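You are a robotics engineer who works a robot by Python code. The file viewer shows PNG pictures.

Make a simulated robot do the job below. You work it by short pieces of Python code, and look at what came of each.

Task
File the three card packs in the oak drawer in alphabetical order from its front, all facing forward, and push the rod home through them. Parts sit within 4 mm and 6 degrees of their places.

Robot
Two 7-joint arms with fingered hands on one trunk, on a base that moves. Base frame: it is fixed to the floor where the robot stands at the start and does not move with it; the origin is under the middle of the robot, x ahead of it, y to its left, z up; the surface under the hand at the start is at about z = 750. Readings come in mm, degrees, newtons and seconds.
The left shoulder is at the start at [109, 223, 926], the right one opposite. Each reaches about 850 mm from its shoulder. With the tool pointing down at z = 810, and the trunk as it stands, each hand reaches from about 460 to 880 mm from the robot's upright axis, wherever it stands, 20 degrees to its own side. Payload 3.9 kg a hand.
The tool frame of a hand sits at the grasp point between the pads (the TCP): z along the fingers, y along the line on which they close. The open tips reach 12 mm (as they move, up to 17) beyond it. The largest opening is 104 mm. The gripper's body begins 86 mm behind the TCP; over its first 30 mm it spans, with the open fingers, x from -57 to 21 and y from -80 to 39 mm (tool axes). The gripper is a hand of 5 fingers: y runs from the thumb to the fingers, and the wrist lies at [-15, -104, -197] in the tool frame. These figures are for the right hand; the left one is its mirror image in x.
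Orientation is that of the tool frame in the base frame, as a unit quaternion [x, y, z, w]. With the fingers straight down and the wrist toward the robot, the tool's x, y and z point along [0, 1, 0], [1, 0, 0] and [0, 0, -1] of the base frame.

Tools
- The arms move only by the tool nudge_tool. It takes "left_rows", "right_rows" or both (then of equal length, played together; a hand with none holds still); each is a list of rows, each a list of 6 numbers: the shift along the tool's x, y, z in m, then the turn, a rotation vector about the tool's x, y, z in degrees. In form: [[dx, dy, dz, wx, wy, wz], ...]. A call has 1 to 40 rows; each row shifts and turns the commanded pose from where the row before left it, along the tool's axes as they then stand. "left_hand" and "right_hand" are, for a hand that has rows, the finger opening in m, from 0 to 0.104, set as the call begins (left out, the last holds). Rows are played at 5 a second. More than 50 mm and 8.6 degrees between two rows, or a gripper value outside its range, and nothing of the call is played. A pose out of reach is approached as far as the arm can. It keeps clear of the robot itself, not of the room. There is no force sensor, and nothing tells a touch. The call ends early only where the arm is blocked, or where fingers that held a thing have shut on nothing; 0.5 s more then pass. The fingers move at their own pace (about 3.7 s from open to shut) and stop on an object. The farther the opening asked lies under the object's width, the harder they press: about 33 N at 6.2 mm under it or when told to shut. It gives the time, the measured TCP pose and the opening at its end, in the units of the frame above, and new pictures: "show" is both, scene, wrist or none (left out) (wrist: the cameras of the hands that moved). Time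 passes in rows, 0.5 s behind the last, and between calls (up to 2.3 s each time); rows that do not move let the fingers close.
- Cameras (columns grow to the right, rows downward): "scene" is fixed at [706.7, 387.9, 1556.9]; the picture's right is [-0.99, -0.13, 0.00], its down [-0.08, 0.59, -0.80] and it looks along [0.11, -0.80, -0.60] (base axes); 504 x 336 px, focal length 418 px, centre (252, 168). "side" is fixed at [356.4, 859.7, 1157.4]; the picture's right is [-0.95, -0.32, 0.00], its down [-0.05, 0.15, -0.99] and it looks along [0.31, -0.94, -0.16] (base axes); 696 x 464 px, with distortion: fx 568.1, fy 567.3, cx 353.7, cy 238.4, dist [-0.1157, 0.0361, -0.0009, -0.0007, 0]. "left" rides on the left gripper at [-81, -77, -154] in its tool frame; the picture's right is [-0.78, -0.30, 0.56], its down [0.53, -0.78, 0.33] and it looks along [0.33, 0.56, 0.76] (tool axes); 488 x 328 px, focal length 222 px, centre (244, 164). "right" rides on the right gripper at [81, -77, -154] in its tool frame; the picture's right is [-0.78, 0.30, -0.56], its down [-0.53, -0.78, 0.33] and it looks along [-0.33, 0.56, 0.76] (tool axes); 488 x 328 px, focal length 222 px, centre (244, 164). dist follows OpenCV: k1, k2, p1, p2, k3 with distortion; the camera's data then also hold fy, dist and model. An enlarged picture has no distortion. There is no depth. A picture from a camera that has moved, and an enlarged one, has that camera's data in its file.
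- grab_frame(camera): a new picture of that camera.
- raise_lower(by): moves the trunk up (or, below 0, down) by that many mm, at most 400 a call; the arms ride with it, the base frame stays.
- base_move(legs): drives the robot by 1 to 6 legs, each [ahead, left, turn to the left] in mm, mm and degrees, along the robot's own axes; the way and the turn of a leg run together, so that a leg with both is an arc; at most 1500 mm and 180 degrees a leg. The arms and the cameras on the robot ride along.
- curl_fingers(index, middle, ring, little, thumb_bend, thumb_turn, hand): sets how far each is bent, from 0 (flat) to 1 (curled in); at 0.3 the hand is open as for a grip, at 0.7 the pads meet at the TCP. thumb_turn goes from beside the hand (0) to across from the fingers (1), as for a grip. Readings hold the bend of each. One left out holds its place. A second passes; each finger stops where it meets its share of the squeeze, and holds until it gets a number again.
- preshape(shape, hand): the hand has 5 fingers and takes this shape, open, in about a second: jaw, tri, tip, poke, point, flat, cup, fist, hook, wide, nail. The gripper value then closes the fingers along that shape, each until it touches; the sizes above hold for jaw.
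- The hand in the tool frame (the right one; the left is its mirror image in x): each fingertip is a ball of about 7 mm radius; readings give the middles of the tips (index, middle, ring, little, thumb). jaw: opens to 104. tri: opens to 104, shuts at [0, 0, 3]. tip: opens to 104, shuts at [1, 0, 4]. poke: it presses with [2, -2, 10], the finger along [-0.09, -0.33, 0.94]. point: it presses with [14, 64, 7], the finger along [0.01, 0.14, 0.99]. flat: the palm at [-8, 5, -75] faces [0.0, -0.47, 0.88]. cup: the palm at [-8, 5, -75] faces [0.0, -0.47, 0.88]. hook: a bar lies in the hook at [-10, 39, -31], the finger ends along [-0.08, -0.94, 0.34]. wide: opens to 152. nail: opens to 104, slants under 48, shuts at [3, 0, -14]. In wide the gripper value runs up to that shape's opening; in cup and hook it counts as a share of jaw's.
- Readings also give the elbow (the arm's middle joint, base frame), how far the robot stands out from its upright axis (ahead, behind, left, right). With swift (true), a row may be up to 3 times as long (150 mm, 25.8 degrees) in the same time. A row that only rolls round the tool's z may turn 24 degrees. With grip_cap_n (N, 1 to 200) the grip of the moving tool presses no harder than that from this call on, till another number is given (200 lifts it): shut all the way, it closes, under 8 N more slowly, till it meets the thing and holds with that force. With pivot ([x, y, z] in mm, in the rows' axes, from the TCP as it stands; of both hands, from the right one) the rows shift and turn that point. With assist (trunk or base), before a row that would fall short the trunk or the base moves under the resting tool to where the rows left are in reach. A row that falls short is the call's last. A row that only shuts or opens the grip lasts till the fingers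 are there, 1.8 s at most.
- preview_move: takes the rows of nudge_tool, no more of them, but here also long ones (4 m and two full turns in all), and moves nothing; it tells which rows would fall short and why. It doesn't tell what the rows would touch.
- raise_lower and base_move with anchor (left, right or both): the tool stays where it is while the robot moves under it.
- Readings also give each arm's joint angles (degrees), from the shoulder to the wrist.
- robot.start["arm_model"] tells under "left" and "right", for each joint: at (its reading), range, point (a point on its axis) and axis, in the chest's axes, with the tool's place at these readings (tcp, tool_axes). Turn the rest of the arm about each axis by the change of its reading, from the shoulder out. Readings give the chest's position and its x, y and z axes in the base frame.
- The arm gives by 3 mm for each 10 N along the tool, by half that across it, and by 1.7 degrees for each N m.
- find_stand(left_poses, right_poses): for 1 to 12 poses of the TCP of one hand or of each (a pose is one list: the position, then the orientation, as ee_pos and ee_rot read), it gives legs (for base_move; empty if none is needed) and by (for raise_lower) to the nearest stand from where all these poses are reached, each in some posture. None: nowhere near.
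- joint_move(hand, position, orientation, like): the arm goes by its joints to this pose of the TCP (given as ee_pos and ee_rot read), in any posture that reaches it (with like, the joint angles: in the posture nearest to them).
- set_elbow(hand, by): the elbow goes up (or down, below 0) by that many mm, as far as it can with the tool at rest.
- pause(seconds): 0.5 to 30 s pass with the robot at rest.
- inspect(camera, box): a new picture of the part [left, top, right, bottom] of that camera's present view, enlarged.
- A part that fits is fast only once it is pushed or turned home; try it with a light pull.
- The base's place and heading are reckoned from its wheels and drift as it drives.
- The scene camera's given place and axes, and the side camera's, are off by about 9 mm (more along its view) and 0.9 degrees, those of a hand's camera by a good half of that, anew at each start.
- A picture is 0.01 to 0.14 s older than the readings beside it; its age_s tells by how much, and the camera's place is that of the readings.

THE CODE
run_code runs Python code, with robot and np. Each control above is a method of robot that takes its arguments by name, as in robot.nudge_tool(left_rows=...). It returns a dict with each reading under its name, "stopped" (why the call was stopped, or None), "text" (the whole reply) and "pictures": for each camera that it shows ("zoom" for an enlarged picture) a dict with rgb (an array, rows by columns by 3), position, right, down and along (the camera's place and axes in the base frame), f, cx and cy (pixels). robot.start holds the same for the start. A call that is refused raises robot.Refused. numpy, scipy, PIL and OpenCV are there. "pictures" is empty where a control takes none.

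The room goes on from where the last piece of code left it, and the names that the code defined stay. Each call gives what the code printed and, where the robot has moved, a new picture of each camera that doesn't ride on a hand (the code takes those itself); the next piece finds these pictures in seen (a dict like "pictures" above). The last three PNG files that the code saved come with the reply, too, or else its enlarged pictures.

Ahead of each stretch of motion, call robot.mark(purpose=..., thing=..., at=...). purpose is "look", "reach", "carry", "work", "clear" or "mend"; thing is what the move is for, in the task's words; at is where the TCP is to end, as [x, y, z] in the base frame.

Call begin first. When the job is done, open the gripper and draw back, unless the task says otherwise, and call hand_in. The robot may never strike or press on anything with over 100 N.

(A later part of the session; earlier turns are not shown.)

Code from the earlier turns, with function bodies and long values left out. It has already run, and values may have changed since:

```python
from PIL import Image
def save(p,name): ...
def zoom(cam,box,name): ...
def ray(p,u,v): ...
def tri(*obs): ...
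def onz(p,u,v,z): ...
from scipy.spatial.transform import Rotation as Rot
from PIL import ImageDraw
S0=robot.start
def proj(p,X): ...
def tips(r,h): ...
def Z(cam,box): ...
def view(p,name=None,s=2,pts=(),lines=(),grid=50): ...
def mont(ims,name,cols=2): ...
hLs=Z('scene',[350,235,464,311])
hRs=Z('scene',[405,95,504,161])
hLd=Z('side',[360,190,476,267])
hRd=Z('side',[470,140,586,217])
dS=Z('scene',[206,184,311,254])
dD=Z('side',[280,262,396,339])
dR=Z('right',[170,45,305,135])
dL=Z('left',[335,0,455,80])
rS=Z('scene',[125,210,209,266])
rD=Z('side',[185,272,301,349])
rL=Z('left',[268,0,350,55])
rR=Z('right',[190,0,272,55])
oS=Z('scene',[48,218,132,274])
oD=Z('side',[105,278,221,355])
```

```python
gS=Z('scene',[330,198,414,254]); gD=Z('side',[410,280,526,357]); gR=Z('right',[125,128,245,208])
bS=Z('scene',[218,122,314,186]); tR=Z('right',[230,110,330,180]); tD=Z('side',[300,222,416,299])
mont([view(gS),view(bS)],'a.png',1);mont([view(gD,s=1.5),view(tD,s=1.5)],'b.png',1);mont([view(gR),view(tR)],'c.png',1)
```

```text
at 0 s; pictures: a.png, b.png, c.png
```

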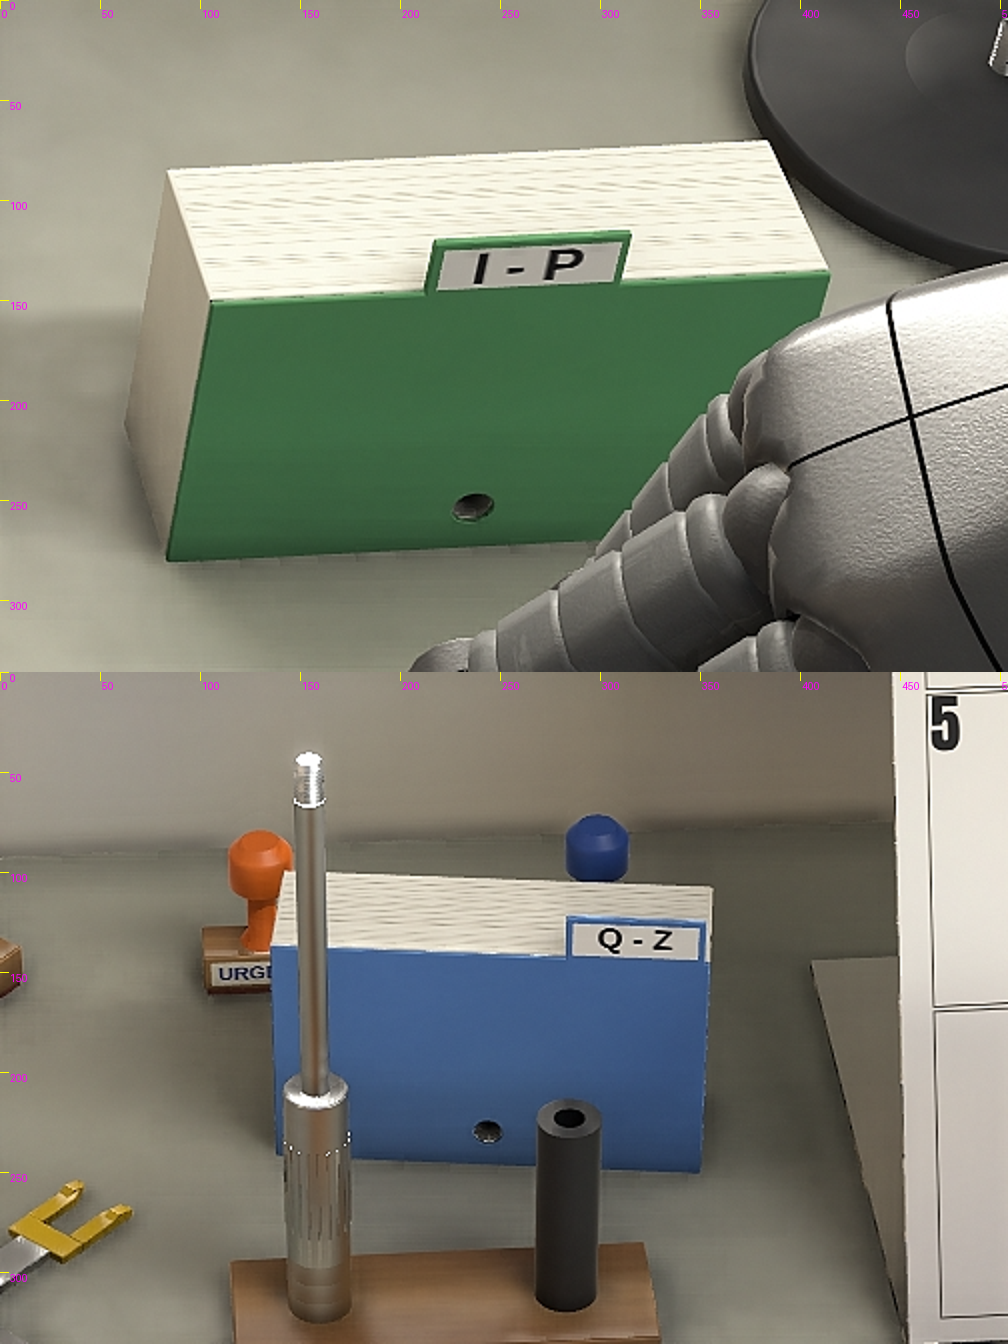

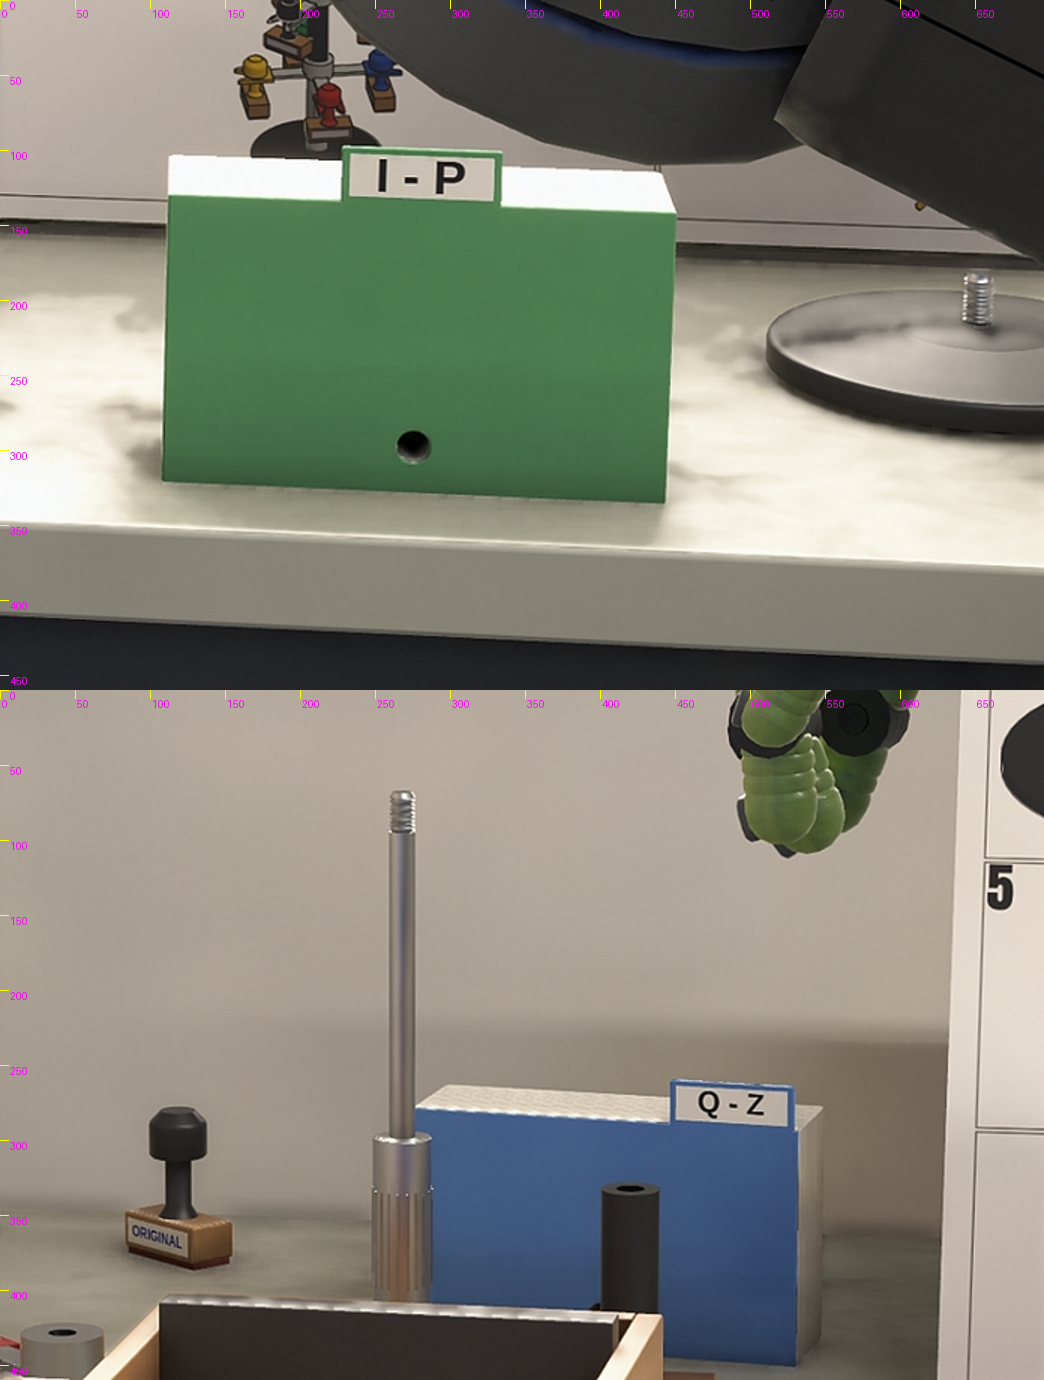

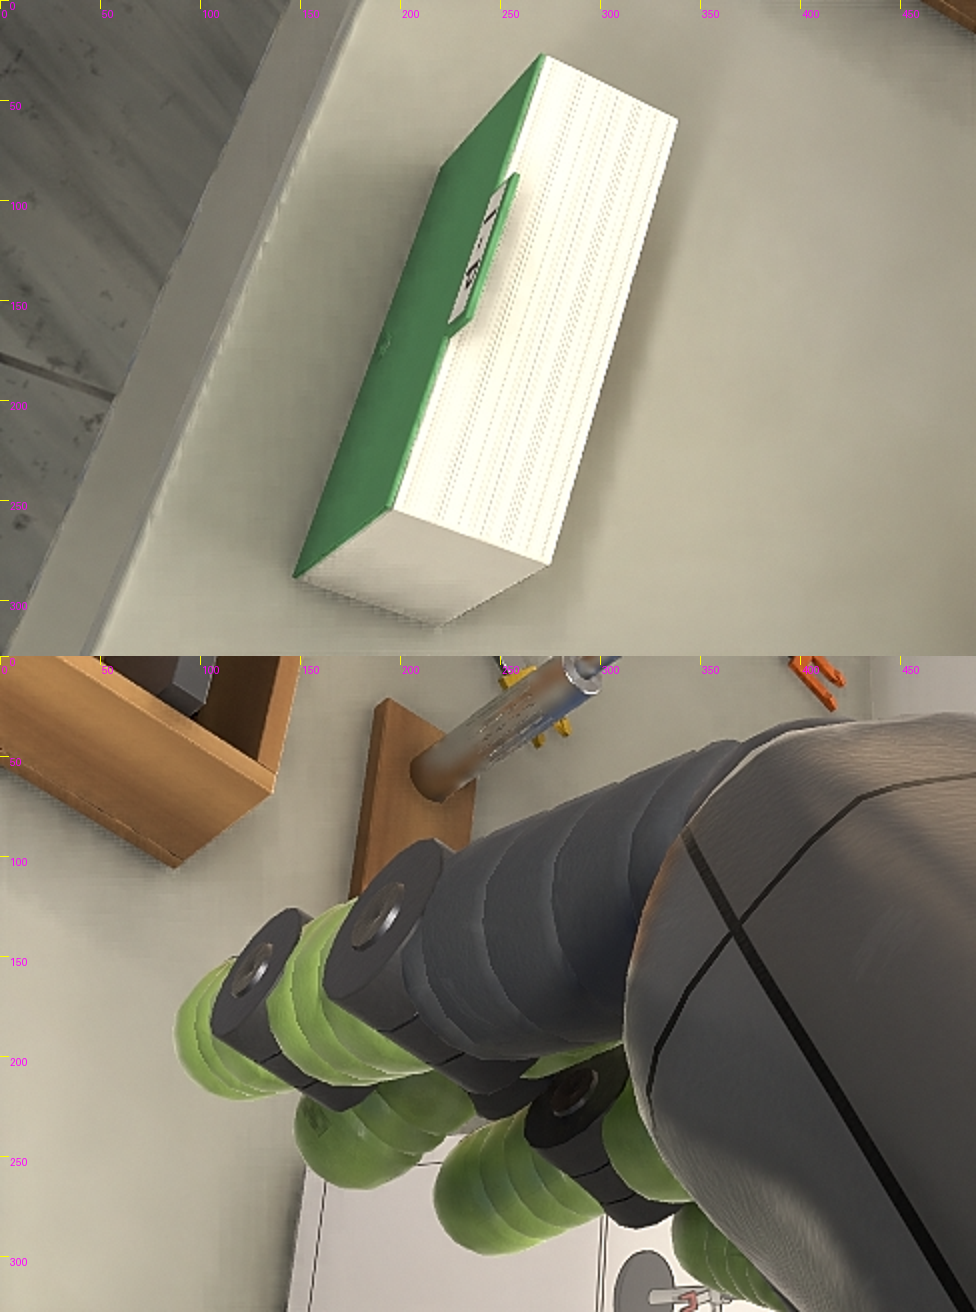

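```python
from scipy.optimize import least_squares
p0left['cam']='left';p0right['cam']='right'
OBS=[]
def add(p,s,oy,lst,sig=0.7):
    for name,u,v in lst: OBS.append((p,name,u/s,(v-oy)/s,sig))
add(dS,2.5,0,[('d.ftl',235,591),('d.ftr',999,576),('d.btl',238,541),('d.btr',993,527),('d.fbl',252,827),('d.fbr',984,812),('d.hole',618,761),('d.sol',282,68),('d.sor',913,56),('d.sil',316,67),('d.sir',881,57),('d.ofl',311,168),('d.ofr',892,156),('d.obl',313,134),('d.obr',889,123),('d.oll',321,346),('d.olr',886,336),('d.oh',603,301)])
add(dD,2,0,[('d.ftl',229,453),('d.ftr',1007,491),('d.btr',1017,473),('d.btl',247,436),('d.fbl',233,802),('d.fbr',1004,848),('d.hole',614,734),('d.sor',1122,353),('d.sbr',1121,587),('d.ofl',455,338),('d.ofr',1056,364),('b.ftl',794,81),('b.btl',836,48),('b.btr',1335,77),('b.ftr',1301,110),('b.fbr',1298,421),('b.bbr',1332,385),('tube',1079,186),('hub',326,377)])
add(dR,2,0,[('d.ftl',345,21),('d.btl',374,43),('d.ftr',229,287),('d.btr',263,309),('d.fbr',151,399),('d.sor',630,577),('d.sbr',555,636),('d.sol',682,327),('d.ofl',611,268),('d.obl',631,280),('d.ofr',551,501),('d.obr',575,515),('d.oh',523,430),('hub',797,399)])
add(dL,2,656,[('d.ftl',75,809),('d.btl',119,765),('d.ftr',587,1035),('d.btr',650,981),('d.fbl',131,1015),('d.fbr',591,1259),('d.hole',327,1074)])
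add(rS,2,0,[('r.ftl',165,308),('r.ftr',807,310),('r.btl',210,165),('r.btr',831,168),('r.fbl',229,565),('r.fbr',842,568),('r.hole',527,527),('rtab1',159,257),('rtab2',362,257)])
add(oS,2,672,[('tip',47,959),('knob',897,916),('rest1',216,1085),('rest2',893,1049)],1.0)
add(rD,1.5,0,[('r.ftl',267,203),('r.ftr',719,228),('r.btr',770,192),('r.fbl',276,477),('r.fbr',724,508),('r.bbr',775,464),('r.hole',496,449),('rtab1',270,152),('rtab2',411,159)])
add(oD,1.5,690,[('tip',274,946),('knob',856,969),('rest1',359,1046),('rest2',827,1067)],1.0)
add(rL,2,0,[('r.ftr',579,126),('r.fbr',688,436),('r.fbl',371,240),('r.bbr',848,285),('r.hole',500,287)])
add(rR,2,656,[('r.btl',628,856),('r.btr',516,1104),('r.ftr',381,996),('r.fbr',243,1221)])
add(gS,2,0,[('g.ftl',211,303),('g.ftr',829,272),('g.btl',167,170),('g.btr',768,140),('g.fbl',167,561),('g.hole',473,507),('g.bbl',124,427)])
add(bS,2,672,[('b.ftl',271,946),('b.btl',284,871),('b.btr',713,887),('b.ftr',706,963),('b.fbr',700,1173),('b.fbl',277,1155),('b.hole',487,1131),('post',309,760),('tube',569,1117)])
add(gD,1.5,0,[('g.ftl',168,195),('g.ftr',676,213),('g.btl',170,155),('g.btr',662,172),('g.fbl',163,481),('g.fbr',665,503),('g.hole',414,447)])
add(tD,1.5,690,[('post',403,793)])
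add(gR,2,0,[('g.ftl',542,54),('g.btl',678,120),('g.btr',550,565),('g.ftr',388,508),('g.fbr',293,577),('g.fbl',441,168),('g.bbr',441,627)])
add(hLs,1,0,[('L4',425.5,194),('L3',107.5,229)],3)
add(hRs,1,0,[('R4',423.5,208),('R0',128,206.5)],3)
add(hLd,1,0,[('L3',156.7,210.7),('L2',162.7,271),('L1',180.7,276.7),('L0',199,264.7)],4)
add(hRd,1,0,[('R4',502.7,334.7)],3)
add(tR,2,656,[('R1',360,1128),('R2',497,1192),('R0',238,1033)],6)
add(p0right,2,0,[('R4',426,570)],2);add(p0left,2,0,[('L0',468,293),('L1',440,311),('L2',411,324),('L4',542,546)],2)
P0=dict(zt=750,dx=800,dy=-338,dth=8.5,Wf=156,Hf=72,z0=1,Tf=18,Wo=148,Wi=132,Hs=60,L=190,Bf=150,To=10,Ho=66,zf=7,zh=21,W=127,H=78,T=42,hh=13,
 rx=1022,ry=-296,rth=6,gx=517,gy=-406,gth=10,bx=824,by=-705,bth=3)
free=dict(tube=[790,-630,800],hub=[960,-600,760],rtab1=[1085,-290,830],rtab2=[1045,-290,830],tip=[1329,-287,770],knob=[1153,-325,770],rest1=[1290,-280,750],rest2=[1150,-300,750],post=[867,-623,930])
for k,v in free.items():
    for i in range(3):P0[k+str(i)]=v[i]
CAMS=['scene','side','left','right']
for c in CAMS:
    for i in range(6):P0[c+str(i)]=0.
def loc(x,y,th,a,b,z):
    t=np.radians(th);return np.array([x+a*np.cos(t)+b*np.sin(t),y+a*np.sin(t)-b*np.cos(t),z])
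TL,TR=tips(S0,'left'),tips(S0,'right')
def point(P,n):
    if n in free:return np.array([P[n+'0'],P[n+'1'],P[n+'2']])
    if n[0]=='L':return TL[int(n[1])]
    if n[0]=='R':return TR[int(n[1])]
    o,k=n.split('.');sg=1 if k[-1]=='l' else -1
    if o=='d':
        t={'ft':(P['Wf']/2,0,P['Hf']),'bt':(P['Wf']/2,P['Tf'],P['Hf']),'fb':(P['Wf']/2,0,P['z0']),'bb':(P['Wf']/2,P['Tf'],P['z0']),'ho':(0,0,P['zh']),'oh':(0,P['Bf'],P['zh']),'so':(P['Wo']/2,P['L'],P['Hs']),'si':(P['Wi']/2,P['L'],P['Hs']),'sb':(P['Wo']/2,P['L'],P['z0']),'of':(P['Wi']/2,P['Bf'],P['Ho']),'ob':(P['Wi']/2,P['Bf']+P['To'],P['Ho']),'ol':(P['Wi']/2,P['Bf'],P['zf'])}[k[:2]]
    else:
        t=(0,0,P['hh']) if k=='hole' else (P['W']/2,0 if k[0]=='f' else P['T'],P['H'] if k[1]=='t' else 0)
    return loc(P[o+'x'],P[o+'y'],P[o+'th'],sg*t[0],t[1],P['zt']+t[2])
def corr(p,P):
    c=p['cam'];R=np.array([p['right'],p['down'],p['along']]).T
    t=np.array([P[c+str(i)] for i in range(3)]);w=np.radians([P[c+str(i)] for i in range(3,6)])
    R2=R@Rot.from_rotvec(w).as_matrix();q=dict(p);q['position']=np.array(p['position'])+R@t;q['right'],q['down'],q['along']=R2.T
    return q
keys=list(P0)
def res(x):
    P=dict(zip(keys,x));r=[];cc={}
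    for p,n,u,v,s in OBS:
        if id(p) not in cc:cc[id(p)]=corr(p,P)
        r+=list((proj(cc[id(p)],point(P,n))-[u,v])/s)
    for c in CAMS:
        k=1 if c in('scene','side') else .6
        r+=[P[c+'0']/(7*k),P[c+'1']/(7*k),P[c+'2']/(12*k)]+[P[c+str(i)]/(.7*k) for i in(3,4,5)]
    return np.array(r)
sol=least_squares(res,[P0[k] for k in keys],loss='soft_l1',x_scale='jac')
P=dict(zip(keys,sol.x));sd=np.sqrt(np.diag(np.linalg.inv(sol.jac.T@sol.jac)))
print(', '.join(f'{k}={P[k]:.1f}±{s:.1f}' for k,s in zip(keys,sd)))
r=res(sol.x);print('rms',np.sqrt((r**2).mean()))
for i,o in enumerate(OBS):
    if np.hypot(*r[2*i:2*i+2])>1.6:print(o[0]['cam'],o[1],r[2*i:2*i+2].round(1))
```

```text
zt=749.1±1.0, dx=796.8±1.0, dy=-312.6±1.1, dth=7.9±0.1, Wf=151.8±0.4, Hf=71.8±0.3, z0=2.0±0.2, Tf=13.3±0.2, Wo=144.8±0.5, Wi=129.3±0.4, Hs=53.9±0.4, L=181.6±0.6, Bf=137.7±0.5, To=11.2±0.5, Ho=61.8±0.3, zf=7.7±0.5, zh=20.0±0.3, W=126.7±0.4, H=75.8±0.2, T=39.5±0.2, hh=12.0±0.2, rx=1011.1±1.6, ry=-274.4±1.4, rth=6.2±0.2, gx=520.3±0.6, gy=-375.0±0.8, gth=10.4±0.2, bx=814.0±1.6, by=-657.2±1.6, bth=2.1±0.2, tube0=785.1±1.4, tube1=-589.5±1.7, tube2=819.0±1.0, hub0=962.6±1.9, hub1=-566.7±1.8, hub2=765.3±1.1, rtab10=1073.0±1.8, rtab11=-268.4±1.6, rtab12=838.6±0.9, rtab20=1033.2±1.7, rtab21=-272.7±1.5, rtab22=838.8±0.9, tip0=1309.7±2.6, tip1=-269.7±2.2, tip2=772.8±1.2, knob0=1136.8±2.0, knob1=-301.1±1.9, knob2=773.1±1.2, rest10=1274.6±2.4, rest11=-260.2±2.2, rest12=749.0±1.2, rest20=1137.2±2.0, rest21=-285.9±1.9, rest22=748.7±1.2, post0=853.8±1.5, post1=-576.6±1.7, post2=938.9±0.8, scene0=-7.3±1.5, scene1=3.8±1.7, scene2=9.8±2.3, scene3=-0.7±0.1, scene4=0.1±0.1, scene5=0.9±0.1, side0=-6.8±2.2, side1=1.4±0.9, side2=3.8±3.1, side3=0.5±0.0, side4=0.6±0.1, side5=-0.1±0.0, left0=-0.1±1.1, left1=3.7±1.0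, left2=-2.8±1.0, left3=0.5±0.1, left4=-0.2±0.2, left5=0.2±0.1, right0=0.2±0.8, right1=0.8±0.8, right2=6.6±1.0, right3=-0.1±0.1, right4=0.1±0.1, right5=-0.3±0.1
rms 0.7220065361406416
side b.ftl [-2.9 -1.1]
side b.bbr [ 0.2 -2. ]
right d.fbr [-1.3  2.2]
right d.sor [-1.1  1.3]
right d.sbr [-2.1  1. ]
right d.obl [0.6 2.2]
right d.ofr [ 1.1 -4.6]
right d.obr [ 1.  -3.5]
left r.ftr [-2.9 -0.4]
scene b.ftr [1.9 0.3]
at 0 s; pictures: none, as the robot has not moved
```

```python
pS=Z('scene',[285,20,504,200]); pD=Z('side',[390,165,600,320])
view(pS,'a.png',s=2.5);view(pD,'b.png',s=2)
wR=Z('right',[0,0,488,328]);wL=Z('left',[0,0,488,328])
mont([view(wR),view(wL)],'c.png',1)
```

```text
at 0 s; pictures: a.png, b.png, c.png
```

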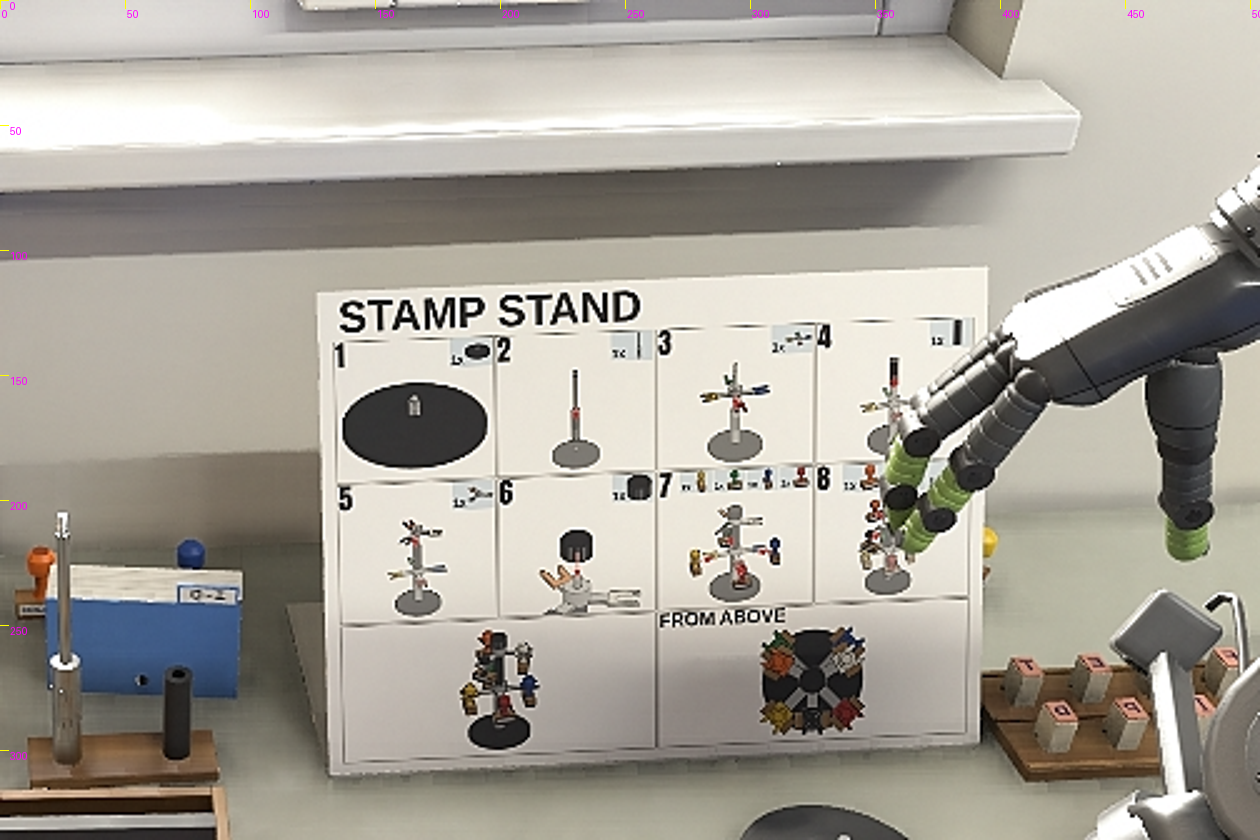

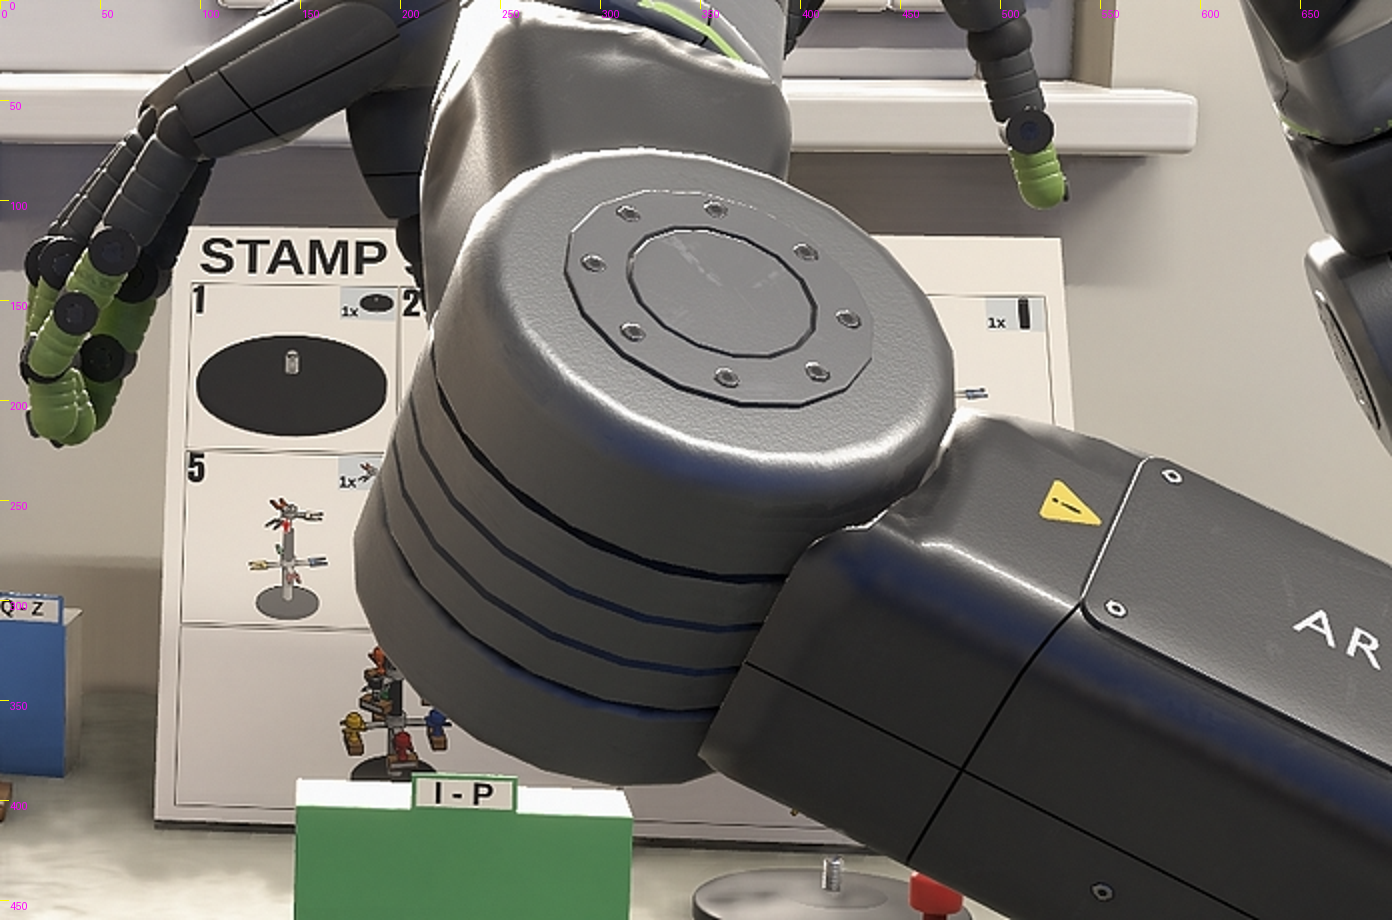

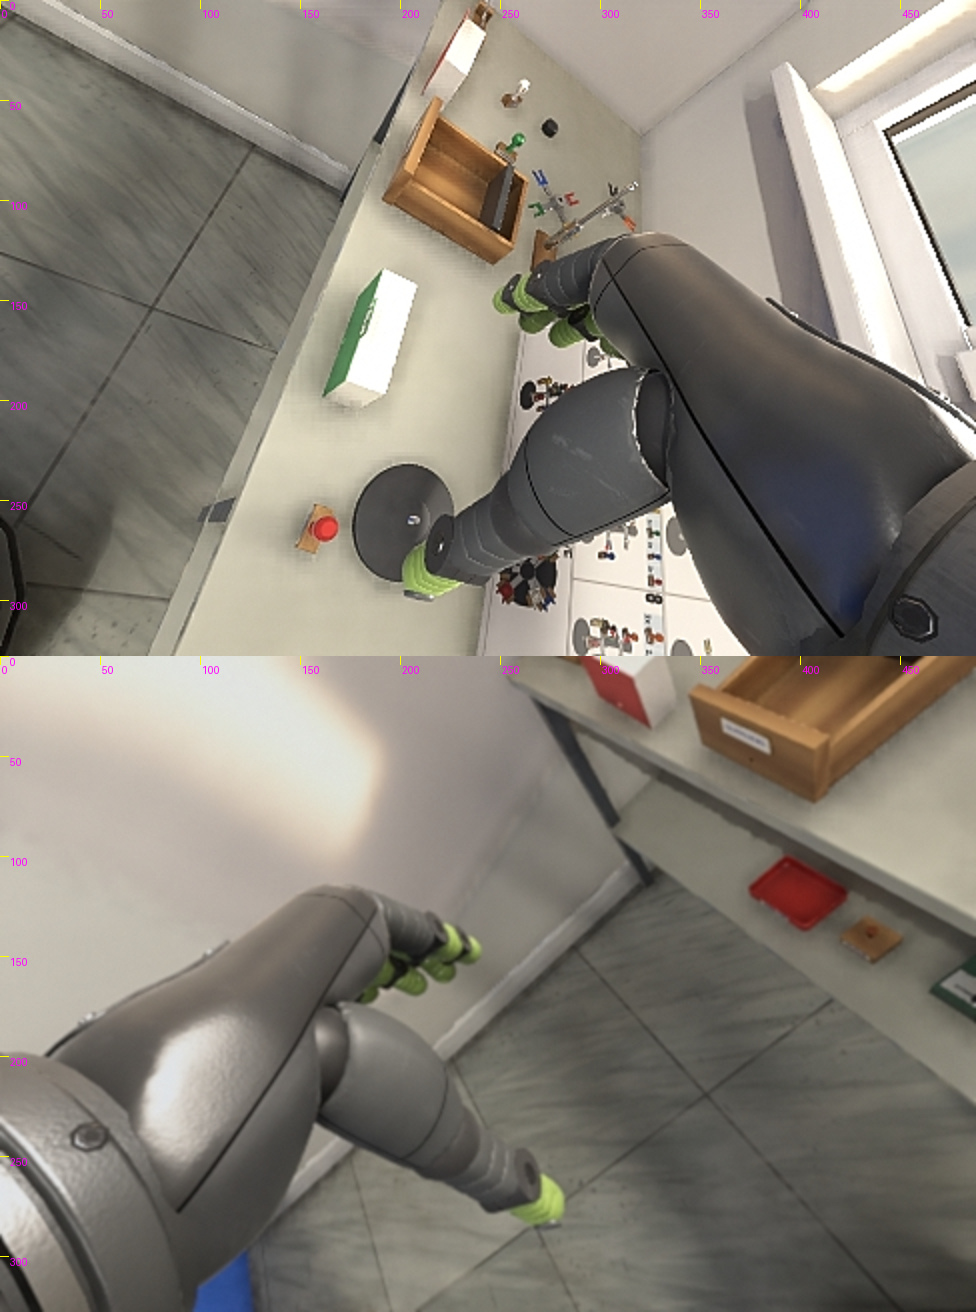

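```python
C=lambda p:corr(p,P)
def T2(*o): return tri(*[(C(p),u/s,(v-oy)/s) for p,s,oy,u,v in o])
print('poster TR',T2((pS,2.5,0,987,267),(pD,2,0,1060,239)))
print('poster TL',T2((pS,2.5,0,317,293),(pD,2,0,176,226)))
print('poster BL',T2((pS,2.5,0,330,774),(pD,2,0,154,821)))
print('poster BR',onz(C(pS),979/2.5,742/2.5,752),'back',onz(C(pS),287/2.5,605/2.5,750))
print('sill R',T2((pS,2.5,0,1079,115),(pD,2,0,1196,97)))
print('table corner',onz(C(oD),100/1.5,(1104-690)/1.5,750),onz(C(wR),642/2,133/2,750))
print('table edge',onz(C(wR),178/2,650/2,750),onz(C(wR),380/2,150/2,750),onz(C(oS),0,(1318-672)/2,750))
print('wall foot',onz(C(wL),440/2,(1075-656)/2,0),onz(C(wL),640/2,(890-656)/2,0),onz(C(wR),30/2,10/2,0))
print('base',[onz(C(wR),20/2,600/2,z) for z in (100,200,300)],[onz(C(wR),0/2,520/2,z) for z in (100,200,300)])
print('blue thing',[onz(C(wL),248/2,(1253-656)/2,z) for z in (0,100,200,300)])
print('blue stamp',onz(C(bS),597/2,(845-672)/2,795),'orange',onz(C(bS),260/2,(863-672)/2,795))
print('green stamp',T2((dD,2,0,69,385),(dR,2,0,644,182)))
AM=S0['arm_model']
def fk(h,q,allp=False):
    m=AM[h];R=np.eye(3);t=np.zeros(3);pts=[]
    for i in range(7):
        p=np.array(m['point'][i]);a=np.array(m['axis'][i]);pts.append(R@p+t)
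        Ri=Rot.from_rotvec(a/np.linalg.norm(a)*np.radians(q[i]-m['at'][i])).as_matrix()
        t=R@(p-Ri@p)+t;R=R@Ri
    X=R@np.array(m['tcp'])+t;Rt=R@np.array(m['tool_axes']).T
    return (X,Rt,pts) if allp else (X,Rt)
CH=np.array(S0['chest axes']).T;CP=np.array(S0['chest position'])
for h in('left','right'):
    X,Rt,pts=fk(h,S0[h+'_joint angles'],True);print(h,(CH@X+CP).round(1),(CH@Rt).round(2).tolist());print([(CH@p+CP).round(0).tolist() for p in pts])
X,Rt,pts=fk('right',[0]*7,True);print(X.round(),Rt.round(2),np.round(pts))
def Rdown(yaw):  # tool y along base heading yaw, z down
    t=np.radians(yaw);y=np.array([np.cos(t),np.sin(t),0]);z=np.array([0,0,-1.]);return np.array([np.cross(y,z),y,z]).T
def pose(X,R):return [float(v) for v in X]+[float(v) for v in Rot.from_matrix(R).as_quat()]
pk={o:loc(P[o+'x'],P[o+'y'],P[o+'th'],0,20,812) for o in 'rgb'};print(pk)
D=lambda a,b,z:loc(P['dx'],P['dy'],P['dth'],a,b,P['zt']+z)
print(robot.find_stand(right_poses=[pose(pk[o],Rdown(P[o+'th'])) for o in 'rgb']+[pose(D(0,34,70),Rdown(8))])['text'])
print(robot.find_stand(right_poses=[pose(pk[o],Rdown(P[o+'th'])) for o in 'rg']+[pose(D(0,34,70),Rdown(8))])['text'])
```

```text
poster TR (array([ 301.3, -804.8, 1014.3]), [0.1, 0.1])
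poster TL (array([ 714.4, -727.2, 1014.6]), [0.2, 0.2])
poster BL (array([ 687.1, -581.8,  753. ]), [0.7, 0.7])
poster BR [ 272.  -661.3  752. ] back [ 721.3 -772.2  750. ]
sill R (array([ 238.7, -899.6, 1078.2]), [0.5, 0.5])
table corner [1303.4 -189.7  750. ] [1417.2 -731.5  750. ]
table edge [ 237.  -389.1  750. ] [ 795.3 -284.   750. ] [1288.2 -196.8  750. ]
wall foot [1123.2  674.4    0. ] [1287.5 -197.3    0. ] [1194.6  608.9    0. ]
base [array([ 140.4, -219.5,  100. ]), array([ 155.5, -229. ,  200. ]), array([ 170.6, -238.5,  300. ])] [array([ 229.5, -120. ,  100. ]), array([ 236.7, -138.3,  200. ]), array([ 243.8, -156.7,  300. ])]
blue thing [array([ 911. , 1792.6,    0. ]), array([ 872. , 1628.8,  100. ]), array([ 833., 1465.,  200.]), array([ 794. , 1301.2,  300. ])]
blue stamp [ 790.6 -763.9  795. ] orange [ 893.7 -742.9  795. ]
green stamp (array([ 970.6, -442. ,  792.4]), [0.3, 0.3])
left [ 531.2  -54.  1024.6] [[-0.0, 1.0, 0.0], [1.0, 0.0, -0.0], [-0.0, 0.0, -1.0]]
[[109.0, 155.0, 926.0], [109.0, 224.0, 926.0], [200.0, 226.0, 962.0], [410.0, 214.0, 1056.0], [428.0, 135.0, 1113.0], [427.0, -39.0, 1222.0], [460.0, -39.0, 1178.0]]
right [ 379.4 -400.6 1071.9] [[-0.0, 1.0, 0.0], [1.0, 0.0, -0.0], [-0.0, 0.0, -1.0]]
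[[109.0, -152.0, 926.0], [109.0, -222.0, 926.0], [121.0, -317.0, 948.0], [160.0, -534.0, 1015.0], [199.0, -508.0, 1102.0], [275.0, -415.0, 1269.0], [308.0, -415.0, 1225.0]]
[   4. -208. -850.] [[ 0.   0.8 -0.6]
 [ 1.  -0.  -0. ]
 [-0.  -0.6 -0.8]] [[  37. -152.    0.]
 [  37. -221.    0.]
 [  37. -221.  -98.]
 [  58. -222. -327.]
 [  38. -222. -424.]
 [  39. -222. -630.]
 [  39. -222. -685.]]
{'r': array([1013.20398958, -294.28149438,  812.        ]), 'g': array([ 523.90148285, -394.68836301,  812.        ]), 'b': array([ 814.76916737, -677.21120161,  812.        ])}
legs: [[300.0, -75.0, 0.0], [0.0, 0.0, 30.0]]
by: 0.0
legs: [[375.0, 75.0, 0.0]]
by: 0.0
at 0 s; pictures: scene, side
```

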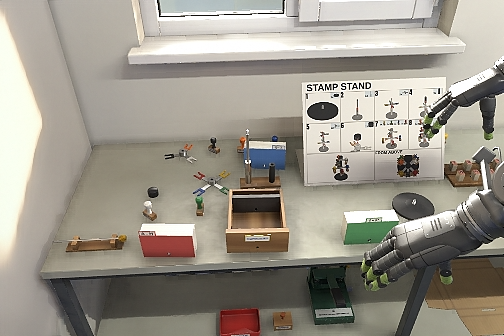

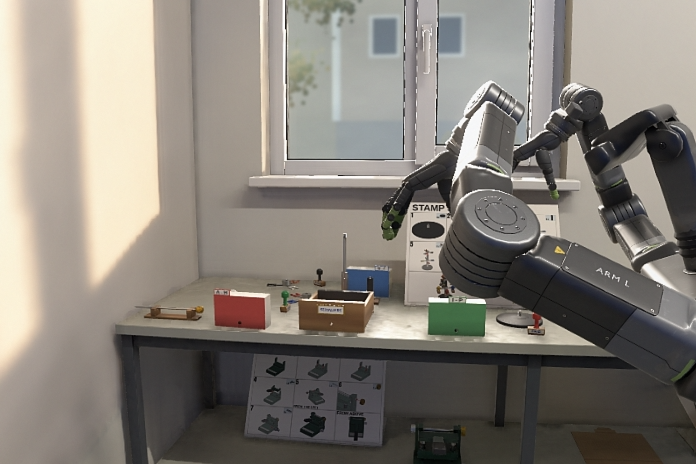

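```python
def rv(a,t):
    K=np.array([[0,-a[2],a[1]],[a[2],0,-a[0]],[-a[1],a[0],0]]);return np.eye(3)+np.sin(t)*K+(1-np.cos(t))*K@K
MM={h:(np.array(AM[h]['point']),np.array([np.array(a)/np.linalg.norm(a) for a in AM[h]['axis']]),np.array(AM[h]['at']),np.array(AM[h]['range']),np.array(AM[h]['tcp']),Rot.from_matrix(np.array(AM[h]['tool_axes']).T).as_matrix()) for h in('left','right')}
def fkj(h,q):
    Pn,A,at,rg,tcp,Ra=MM[h];R=np.eye(3);t=np.zeros(3);pts=[];ax=[]
    for i in range(7):
        pts.append(R@Pn[i]+t);ax.append(R@A[i]);Ri=rv(A[i],np.radians(q[i]-at[i]));t=R@(Pn[i]-Ri@Pn[i])+t;R=R@Ri
    X=R@tcp+t;pts=np.array(pts);ax=np.array(ax)
    return X,R@Ra,pts,np.vstack([np.cross(ax,X-pts).T/300,ax.T])
def ik(h,X,Rt,q0,n=30,k=0.0):
    q=np.array(q0,float);rg=MM[h][3];mid=rg.mean(1);half=(rg[:,1]-rg[:,0])/2
    for it in range(n):
        x,R,pts,J=fkj(h,q);e=np.r_[(X-x)/300,Rot.from_matrix(Rt@R.T).as_rotvec()]
        if np.linalg.norm(e)<2e-3 and it>2:break
        u=(q-mid)/half;W=np.diag(np.maximum(1-u**6,0.05))
        Jp=W@J.T@np.linalg.inv(J@W@J.T+1e-4*np.eye(6));dq=Jp@e+(np.eye(7)-np.linalg.pinv(J)@J)@(-k*u**5)
        dq*=min(1,0.3/max(abs(dq).max(),1e-9));q=np.clip(q+np.degrees(dq),rg[:,0],rg[:,1])
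    return q,np.linalg.norm(e),pts
def Rg(yaw,tilt=0): # tilt>0: wrist leans toward tool +x
    return Rdown(yaw)@Rot.from_euler('y',-tilt,degrees=True).as_matrix()
def chest(bx,by,hd,up):
    bow=20.7*max(0,1-up/319);Rz=Rot.from_euler('z',hd,degrees=True).as_matrix()
    return np.array([bx,by,0])+Rz@[73.5*bow/20.7,0,939+up],Rz@Rot.from_euler('y',bow,degrees=True).as_matrix()
def follow(h,ch,q,poses,step=80,k=0.15):
    cp,cR=ch;x,R,_,_=fkj(h,q);x=cR@x+cp;R=cR@R;out=[]
    for nm,X,Rt in poses:
        w=Rot.from_matrix(Rt@R.T).as_rotvec();n=int(max(np.linalg.norm(X-x)/step,np.degrees(np.linalg.norm(w))/20))+1;em=0
        for i in range(1,n+1):
            q,e,pts=ik(h,cR.T@(x+(X-x)*i/n-cp),cR.T@Rot.from_rotvec(w*i/n).as_matrix()@R,q,n=14,k=k);em=max(em,e)
        x,R=X,Rt;rg=MM[h][3];out.append((nm,q.round(),round(em,3),round(float(np.minimum(q-rg[:,0],rg[:,1]-q).min())),(cR@pts[3]+cp).round()))
    return out
up=lambda X,d:np.array(X)+[0,0,d]
def packseq(tr,tg,tb):
    return [('r+',up(pk['r'],90),Rg(6,tr)),('r',pk['r'],Rg(6,tr)),('d+',D(0,34,160),Rg(8,tr)),('d',D(0,34,70),Rg(8,tr)),('g+',up(pk['g'],70),Rg(10,tg)),('g',pk['g'],Rg(10,tg)),('d+',D(0,74,160),Rg(8,tg)),('d',D(0,74,70),Rg(8,tg)),('b+',up(pk['b'],210),Rg(2,tb)),('b',pk['b'],Rg(2,tb)),('d+',D(0,114,200),Rg(8,tb)),('d',D(0,114,70),Rg(8,tb))]
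import time
for st in [(480,90,-35,200),(400,20,-15,300),(520,60,-50,150),(560,60,-55,100),(450,40,-30,200)]:
    t0=time.time();print(st)
    for o in follow('right',chest(*st),S0['right_joint angles'],packseq(10,5,22)):print('  ',*o)
```

```text
(480, 90, -35, 200)
   r+ [ 96.  18. -94.  74.  68. -52.  20.] 0.0 41 [ 620. -377. 1125.]
   r [ 86.  16. -95.  70.  60. -46.  21.] 0.0 39 [ 622. -367. 1070.]
   d+ [ 93.  57. -90. 118.  64. -56.  22.] 0.0 26 [ 415. -456. 1119.]
   d [ 81.  55. -92. 114.  50. -48.  25.] 0.0 30 [ 419. -451. 1076.]
   g+ [ 79. 113. -89. 133. 101. -38. -35.] 0.0 11 [ 145. -323. 1169.]
   g [ 73. 106. -99. 129.  92. -25. -35.] 0.0 15 [ 166. -350. 1163.]
   d+ [ 85.  58. -79. 108.  74. -56.   7.] 0.0 36 [ 406. -454. 1097.]
   d [ 75.  56. -82. 104.  65. -46.   8.] 0.0 40 [ 408. -448. 1061.]
   b+ [ 97.  47. -71.  52.  84. -62. -42.] 0.0 50 [ 468. -450. 1140.]
   b [ 75.  44. -70.  47.  86. -41. -49.] 0.0 45 [ 472. -437. 1047.]
   d+ [ 84.  57. -73. 112.  59. -64.   7.] 0.0 32 [ 410. -454. 1097.]
   d [ 70.  55. -78. 107.  43. -51.  12.] 0.0 37 [ 407. -444. 1045.]
(400, 20, -15, 300)
   r+ [ 81.  26. -98.  67.  57. -45.  33.] 0.0 49 [ 639. -401. 1181.]
   r [ 70.  20. -96.  55.  52. -37.  32.] 0.0 43 [ 641. -372. 1125.]
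   d+ [ 72.  63. -93. 117.  39. -53.  45.] 0.0 27 [ 462. -518. 1184.]
   d [ 60.  58. -93. 107.  26. -45.  50.] 0.0 37 [ 471. -504. 1139.]
   g+ [  46.  110. -102.  138.   -5.  -17.   67.] 0.0 6 [ 234. -489. 1305.]
   g [  59.   99. -123.  129.  -27.  -21.   86.] 0.0 15 [ 263. -510. 1249.]
   d+ [ 68.  67. -86. 110.  52. -45.  31.] 0.0 34 [ 438. -523. 1183.]
   d [ 57.  61. -87. 100.  41. -36.  36.] 0.0 44 [ 451. -511. 1143.]
   b+ [ 79.  72. -79.  73.  77. -48. -19.] 0.0 67 [ 419. -530. 1218.]
   b [ 57.  59. -82.  54.  82. -21. -25.] 0.0 52 [ 464. -506. 1138.]
   d+ [ 64.  67. -77. 114.  39. -59.  29.] 0.002 30 [ 436. -522. 1177.]
   d [ 51.  59. -80. 101.  21. -47.  38.] 0.0 43 [ 449. -504. 1123.]
(520, 60, -50, 150)
   r+ [104.   1. -92.  74.  73. -57.  19.] 0.0 24 [ 620. -382. 1101.]
   r [ 95.   1. -95.  72.  63. -51.  22.] 0.0 24 [ 621. -379. 1045.]
   d+ [103.  40. -88. 118.  70. -61.  23.] 0.0 26 [ 420. -467. 1094.]
   d [ 92.  40. -92. 117.  56. -55.  25.] 0.0 27 [ 419. -465. 1040.]
   g+ [ 95.  99. -85. 137. 102. -53. -28.] 0.0 7 [ 130. -327. 1088.]
   g [ 86.  97. -93. 135.  92. -40. -30.] 0.0 9 [ 137. -337. 1087.]
   d+ [ 97.  41. -81. 109.  79. -61.  10.] 0.0 35 [ 411. -468. 1070.]
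   d [ 87.  41. -85. 108.  68. -54.  10.] 0.0 36 [ 407. -463. 1023.]
   b+ [107.  31. -74.  51.  86. -66. -40.] 0.0 49 [ 469. -458. 1119.]
   b [ 86.  33. -75.  55.  81. -46. -41.] 0.0 53 [ 454. -456. 1014.]
   d+ [ 98.  40. -76. 111.  65. -69.   8.] 0.0 33 [ 418. -468. 1073.]
   d [ 83.  41. -82. 110.  48. -58.  11.] 0.0 34 [ 408. -459. 1007.]
(560, 60, -55, 100)
   r+ [112.   1. -88.  81.  76. -62.  21.] 0.0 24 [ 626. -396. 1078.]
   r [103.   1. -93.  82.  66. -56.  24.] 0.0 24 [ 627. -399. 1024.]
   d+ [111.  40. -83. 121.  79. -65.  20.] 0.0 23 [ 421. -464. 1067.]
   d [100.  40. -89. 123.  64. -59.  23.] 0.0 21 [ 419. -465. 1014.]
   g+ [103.  99. -78. 135. 113. -63. -32.] 0.0 9 [ 143. -299. 1036.]
   g [ 95. 100. -87. 136. 104. -51. -37.] 0.0 8 [ 141. -296. 1038.]
   d+ [106.  41. -77. 112.  86. -66.   8.] 0.0 32 [ 415. -465. 1042.]
   d [ 96.  42. -82. 114.  75. -59.   9.] 0.0 30 [ 408. -463.  995.]
   b+ [115.  28. -72.  51.  89. -72. -42.] 0.0 43 [ 484. -455. 1092.]
   b [ 93.  34. -75.  63.  81. -52. -38.] 0.0 57 [ 451. -462.  984.]
   d+ [107.  39. -73. 113.  73. -73.   6.] 0.0 31 [ 423. -465. 1050.]
   d [ 93.  41. -81. 117.  55. -62.  10.] 0.0 27 [ 410. -462.  983.]
(450, 40, -30, 200)
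   r+ [ 97.  17. -95.  75.  65. -55.  28.] 0.0 40 [ 633. -410. 1128.]
   r [ 87.  15. -96.  71.  56. -49.  30.] 0.0 38 [ 634. -400. 1072.]
   d+ [ 94.  55. -91. 122.  57. -61.  34.] 0.0 22 [ 443. -508. 1120.]
   d [ 81.  53. -93. 118.  43. -54.  38.] 0.0 26 [ 445. -502. 1073.]
   g+ [ 74. 118. -89. 144.  86. -32. -17.] 0.0 0 [ 140. -382. 1189.]
   g [  70.  110. -102.  139.   63.  -22.   -5.] 0.0 5 [ 165. -415. 1173.]
   d+ [ 88.  59. -83. 114.  68. -57.  21.] 0.0 30 [ 421. -510. 1106.]
   d [ 77.  57. -86. 110.  56. -48.  23.] 0.0 34 [ 424. -504. 1067.]
   b+ [ 98.  56. -76.  69.  80. -62. -27.] 0.0 53 [ 435. -509. 1141.]
   b [ 76.  54. -78.  65.  76. -37. -27.] 0.0 63 [ 437. -501. 1061.]
   d+ [ 86.  57. -76. 117.  55. -69.  18.] 0.0 27 [ 428. -509. 1102.]
   d [ 72.  55. -82. 112.  37. -56.  24.] 0.0 32 [ 425. -499. 1049.]
at 0 s; pictures: none, as the robot has not moved
```

```python
tip=point(P,'tip');knob=point(P,'knob');ra=np.degrees(np.arctan2(*(tip-knob)[1::-1]));print(ra,np.linalg.norm(tip-knob))
def rodseq(t):
    return [('d+',D(0,114,170),Rg(8,22)),('k+',up(knob,90),Rg(ra-90,t)),('k',knob,Rg(ra-90,t)),('k+',up(knob,120),Rg(ra-90,t)),('i0',D(0,-190,20),Rg(8-180,t)),('i1',D(0,-10,20),Rg(8-180,t))]
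for st in [(480,90,-35,200),(650,150,-45,200),(700,300,-60,200),(620,300,-45,200),(800,350,-80,200),(600,200,-35,200)]:
    print(st)
    for o in follow('right',chest(*st),[70,55,-78,107,43,-51,12],rodseq(-10),step=40):print('  ',*o)
```

```text
10.307761424899653 175.6784663096136
(480, 90, -35, 200)
   d+ [ 80.  57. -73. 111.  56. -62.   8.] 0.0 33 [ 407. -452. 1082.]
   k+ [ 86. -16. -72.  19.  28. -73.  92.] 0.262 7 [ 728. -176. 1096.]
   k [ 78. -16. -76.  19.  24. -68.  98.] 0.279 7 [ 721. -171. 1052.]
   k+ [ 89. -16. -73.  19.  30. -75.  91.] 0.273 7 [ 730. -177. 1111.]
   i0 [  17.  -23.  -17.   87.  -77. -115.  131.] 0.954 0 [539. -60. 842.]
   i1 [  39.  -23.    8.   75.  -70. -115.  125.] 0.72 0 [ 621. -126.  886.]
(650, 150, -45, 200)
   d+ [ 78.  73. -73. 116.  71. -51. -13.] 0.0 28 [ 400. -347. 1103.]
   k+ [ 78.  -0. -71.  63.  26. -89.  94.] 0.0 23 [ 772. -257. 1029.]
   k [ 71.  -2. -75.  55.  22. -79.  97.] 0.0 21 [ 770. -238.  993.]
   k+ [ 81.   0. -72.  64.  30. -91.  94.] 0.0 23 [ 774. -264. 1049.]
   i0 [  38.    9.  -70.  136.   44. -115.  172.] 1.486 0 [ 637. -204.  861.]
   i1 [  60.   30.  -72.  103.   54. -115.  172.] 1.689 0 [ 602. -322.  959.]
(700, 300, -60, 200)
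   d+ [ 85.  45. -73.  70.  94. -55. -57.] 0.0 60 [ 471. -184. 1088.]
   k+ [ 89. -23. -77.   7.  45. -55.  64.] 0.134 0 [ 813.  -46. 1098.]
   k [ 80. -23. -83.   2.  44. -46.  68.] 0.108 0 [ 782.  -66. 1037.]
   k+ [ 92. -23. -77.   8.  47. -58.  63.] 0.067 0 [ 813.  -47. 1108.]
   i0 [  63.   22.  -81.  108.   54. -115.  172.] 0.556 0 [ 577. -142.  960.]
   i1 [  79.   21.  -92.   69.   57. -110.  165.] 0.396 5 [ 606. -172. 1036.]
(620, 300, -45, 200)
   d+ [ 82.  59. -72.  78.  90. -52. -46.] 0.0 63 [ 444. -221. 1093.]
   k+ [ 89. -16. -71.   2.  40. -55.  66.] 0.051 0 [ 778.  -83. 1081.]
   k [ 81. -15. -80.   2.  41. -48.  73.] 0.113 0 [ 768.  -78. 1037.]
   k+ [ 92. -16. -77.   2.  48. -57.  65.] 0.089 0 [ 779.  -85. 1100.]
   i0 [  17.  -23.  -98.    2.   85.  -80. -172.] 3.922 0 [642. 171. 843.]
   i1 [  19.  -23. -102.    2.   79.  -87. -172.] 2.596 0 [650. 163. 845.]
(800, 350, -80, 200)
   d+ [ 92.   6. -62.  13.  99. -68. -97.] 0.195 11 [ 678.  -69. 1135.]
   k+ [ 88. -23. -90.  19.  58. -53.  60.] 0.623 0 [ 788.  -12. 1085.]
   k [ 79. -18. -96.  19.  52. -46.  66.] 0.625 5 [ 785.    2. 1034.]
   k+ [ 91. -23. -89.  19.  60. -55.  59.] 0.626 0 [ 788.  -14. 1103.]
   i0 [  75.   17.  -95.   97.   55. -115.  172.] 0.237 0 [ 569.  -56. 1013.]
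   i1 [ 82.   1. -97.  45.  53. -97. 144.] 0.0 18 [ 663.  -60. 1045.]
(600, 200, -35, 200)
   d+ [ 77.  80. -72. 108.  76. -48. -19.] 0.0 36 [ 404. -322. 1114.]
   k+ [ 80.   8. -68.  53.  28. -83.  90.] 0.0 31 [ 767. -220. 1042.]
   k [ 74.   4. -71.  43.  24. -72.  93.] 0.0 27 [ 770. -197. 1007.]
   k+ [ 83.   8. -68.  55.  30. -85.  89.] 0.0 30 [ 769. -225. 1057.]
   i0 [  39.   16.  -58.  129.   42. -115.  172.] 1.333 0 [ 626. -186.  871.]
   i1 [  60.   39.  -68.   95.   56. -115.  172.] 1.281 0 [ 596. -299.  979.]
at 0 s; pictures: none, as the robot has not moved
```

```python
def best(h,ch,X,Rt,q0s,k=0.3):
    cp,cR=ch;rg=MM[h][3];b=(-1,None,None)
    for q in q0s:
        for rep in range(8):
            q,e,pts=ik(h,cR.T@(X-cp),cR.T@Rt,q,n=20 if rep==0 else 5,k=k)
            m=np.minimum(q-rg[:,0],rg[:,1]-q).min()
            if e<5e-3 and m>b[0]:b=(round(m),q.round(),(cR@pts[3]+cp).round())
    return b
Q0=[[70,10,-70,70,30,-80,100],[30,10,-20,80,-20,-70,110]]
for t in(-15,-30):
  for st in [(800,200,-70,200),(800,200,-70,319),(850,150,-90,200),(850,150,-90,319),(800,300,-80,319),(700,250,-50,319),(850,120,-110,200)]:
    print(t,st)
    for nm,X,Rt in rodseq(t)[2:]:
        if nm!='k+':print('  ',nm,*best('right',chest(*st),X,Rt,Q0))
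```

```text
-15 (800, 200, -70, 200)
   k 19 [ 68.  -4. -81.  67.  23. -70.  91.] [ 752. -190.  978.]
   i0 1 [ -12.  -22.  -32.  125.  -74. -112.  101.] [708. 190. 846.]
   i1 4 [  21.  -19.  -12.  100.  -60. -111.   98.] [750.  19. 839.]
-15 (800, 200, -70, 319)
   k 7 [ 54. -16. -84.  32.  19. -45.  89.] [ 792. -110. 1077.]
   i0 10 [ -15.  -13.  -27.  104.  -57. -104.  122.] [658. 176. 946.]
   i1 13 [  15.  -10.  -17.   76.  -44. -101.  120.] [699.  12. 954.]
-15 (850, 150, -90, 200)
   k 4 [ 63. -19. -85.  68.  20. -70.  85.] [ 754. -166.  964.]
   i0 7 [ -17.  -16.  -46.  126.  -73. -108.   97.] [731. 204. 846.]
   i1 3 [  17.  -20.  -31.   99.  -56. -112.   98.] [751.  19. 837.]
-15 (850, 150, -90, 319)
   k -1 None None
   i0 15 [-18.  -8. -40. 105. -57. -99. 117.] [686. 199. 947.]
   i1 12 [  18.   -7.  -43.   76.  -32. -103.  124.] [684.  -1. 955.]
-15 (800, 300, -80, 319)
   k -1 None None
   i0 11 [   6.  -12.  -29.   85.  -47. -102.  119.] [672. 189. 943.]
   i1 16 [ 53.  -7. -68.  30.  12. -87. 142.] [ 693.  -22. 1069.]
-15 (700, 250, -50, 319)
   k -1 None None
   i0 6 [  -4.  -17.  -13.   96.  -55. -109.  129.] [628. 143. 945.]
   i1 14 [  23.   -9.    2.   68.  -48. -100.  125.] [686.   1. 968.]
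-15 (850, 120, -110, 200)
   k -1 None None
   i0 8 [ -18.  -15.  -58.  120.  -73. -104.   93.] [758. 217. 848.]
   i1 -1 None None
-30 (800, 200, -70, 200)
   k 26 [ 62.   3. -76.  75.  17. -59.  97.] [ 707. -188.  945.]
   i0 10 [ -18.  -13.  -39.  126.  -76. -105.  119.] [656. 207. 842.]
   i1 10 [  14.  -13.  -21.  105.  -59. -105.  113.] [706.  41. 820.]
-30 (800, 200, -70, 319)
   k 16 [ 49.  -7. -81.  43.  12. -34.  99.] [ 744. -123. 1050.]
   i0 17 [-18.  -6. -34. 103. -61. -98. 140.] [619. 186. 945.]
   i1 18 [ 11.  -3. -29.  81. -43. -97. 137.] [656.  22. 941.]
-30 (850, 150, -90, 200)
   k 12 [ 59. -11. -83.  75.  17. -58.  91.] [ 710. -163.  936.]
   i0 16 [-22.  -7. -51. 127. -75. -99. 115.] [683. 232. 846.]
   i1 10 [  11.  -13.  -38.  104.  -56. -104.  111.] [716.  48. 820.]
-30 (850, 150, -90, 319)
   k 5 [ 45. -18. -89.  45.  14. -33.  92.] [ 749. -104. 1043.]
   i0 21 [-22.  -2. -44. 105. -63. -90. 134.] [653. 223. 950.]
   i1 19 [ 13.  -3. -49.  81. -38. -96. 137.] [659.  26. 943.]
-30 (800, 300, -80, 319)
   k -1 None None
   i0 17 [  1.  -6. -36.  89. -50. -96. 135.] [638. 209. 934.]
   i1 20 [ 42.  -3. -59.  46. -11. -88. 151.] [ 662.    9. 1022.]
-30 (700, 250, -50, 319)
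   k 10 [ 56.  -9. -72.  12.  21. -22.  94.] [ 782.  -83. 1086.]
   i0 10 [  -9.  -13.  -21.   96.  -60. -104.  145.] [596. 152. 941.]
   i1 18 [ 16.  -5.  -9.  73. -48. -96. 140.] [651.  16. 951.]
-30 (850, 120, -110, 200)
   k -1 None None
   i0 18 [-18.  -5. -63. 122. -72. -97. 110.] [707. 246. 838.]
   i1 7 [  21.  -14.  -62.   95.  -44. -108.  119.] [683.  26. 831.]
at 0 s; pictures: none, as the robot has not moved
```

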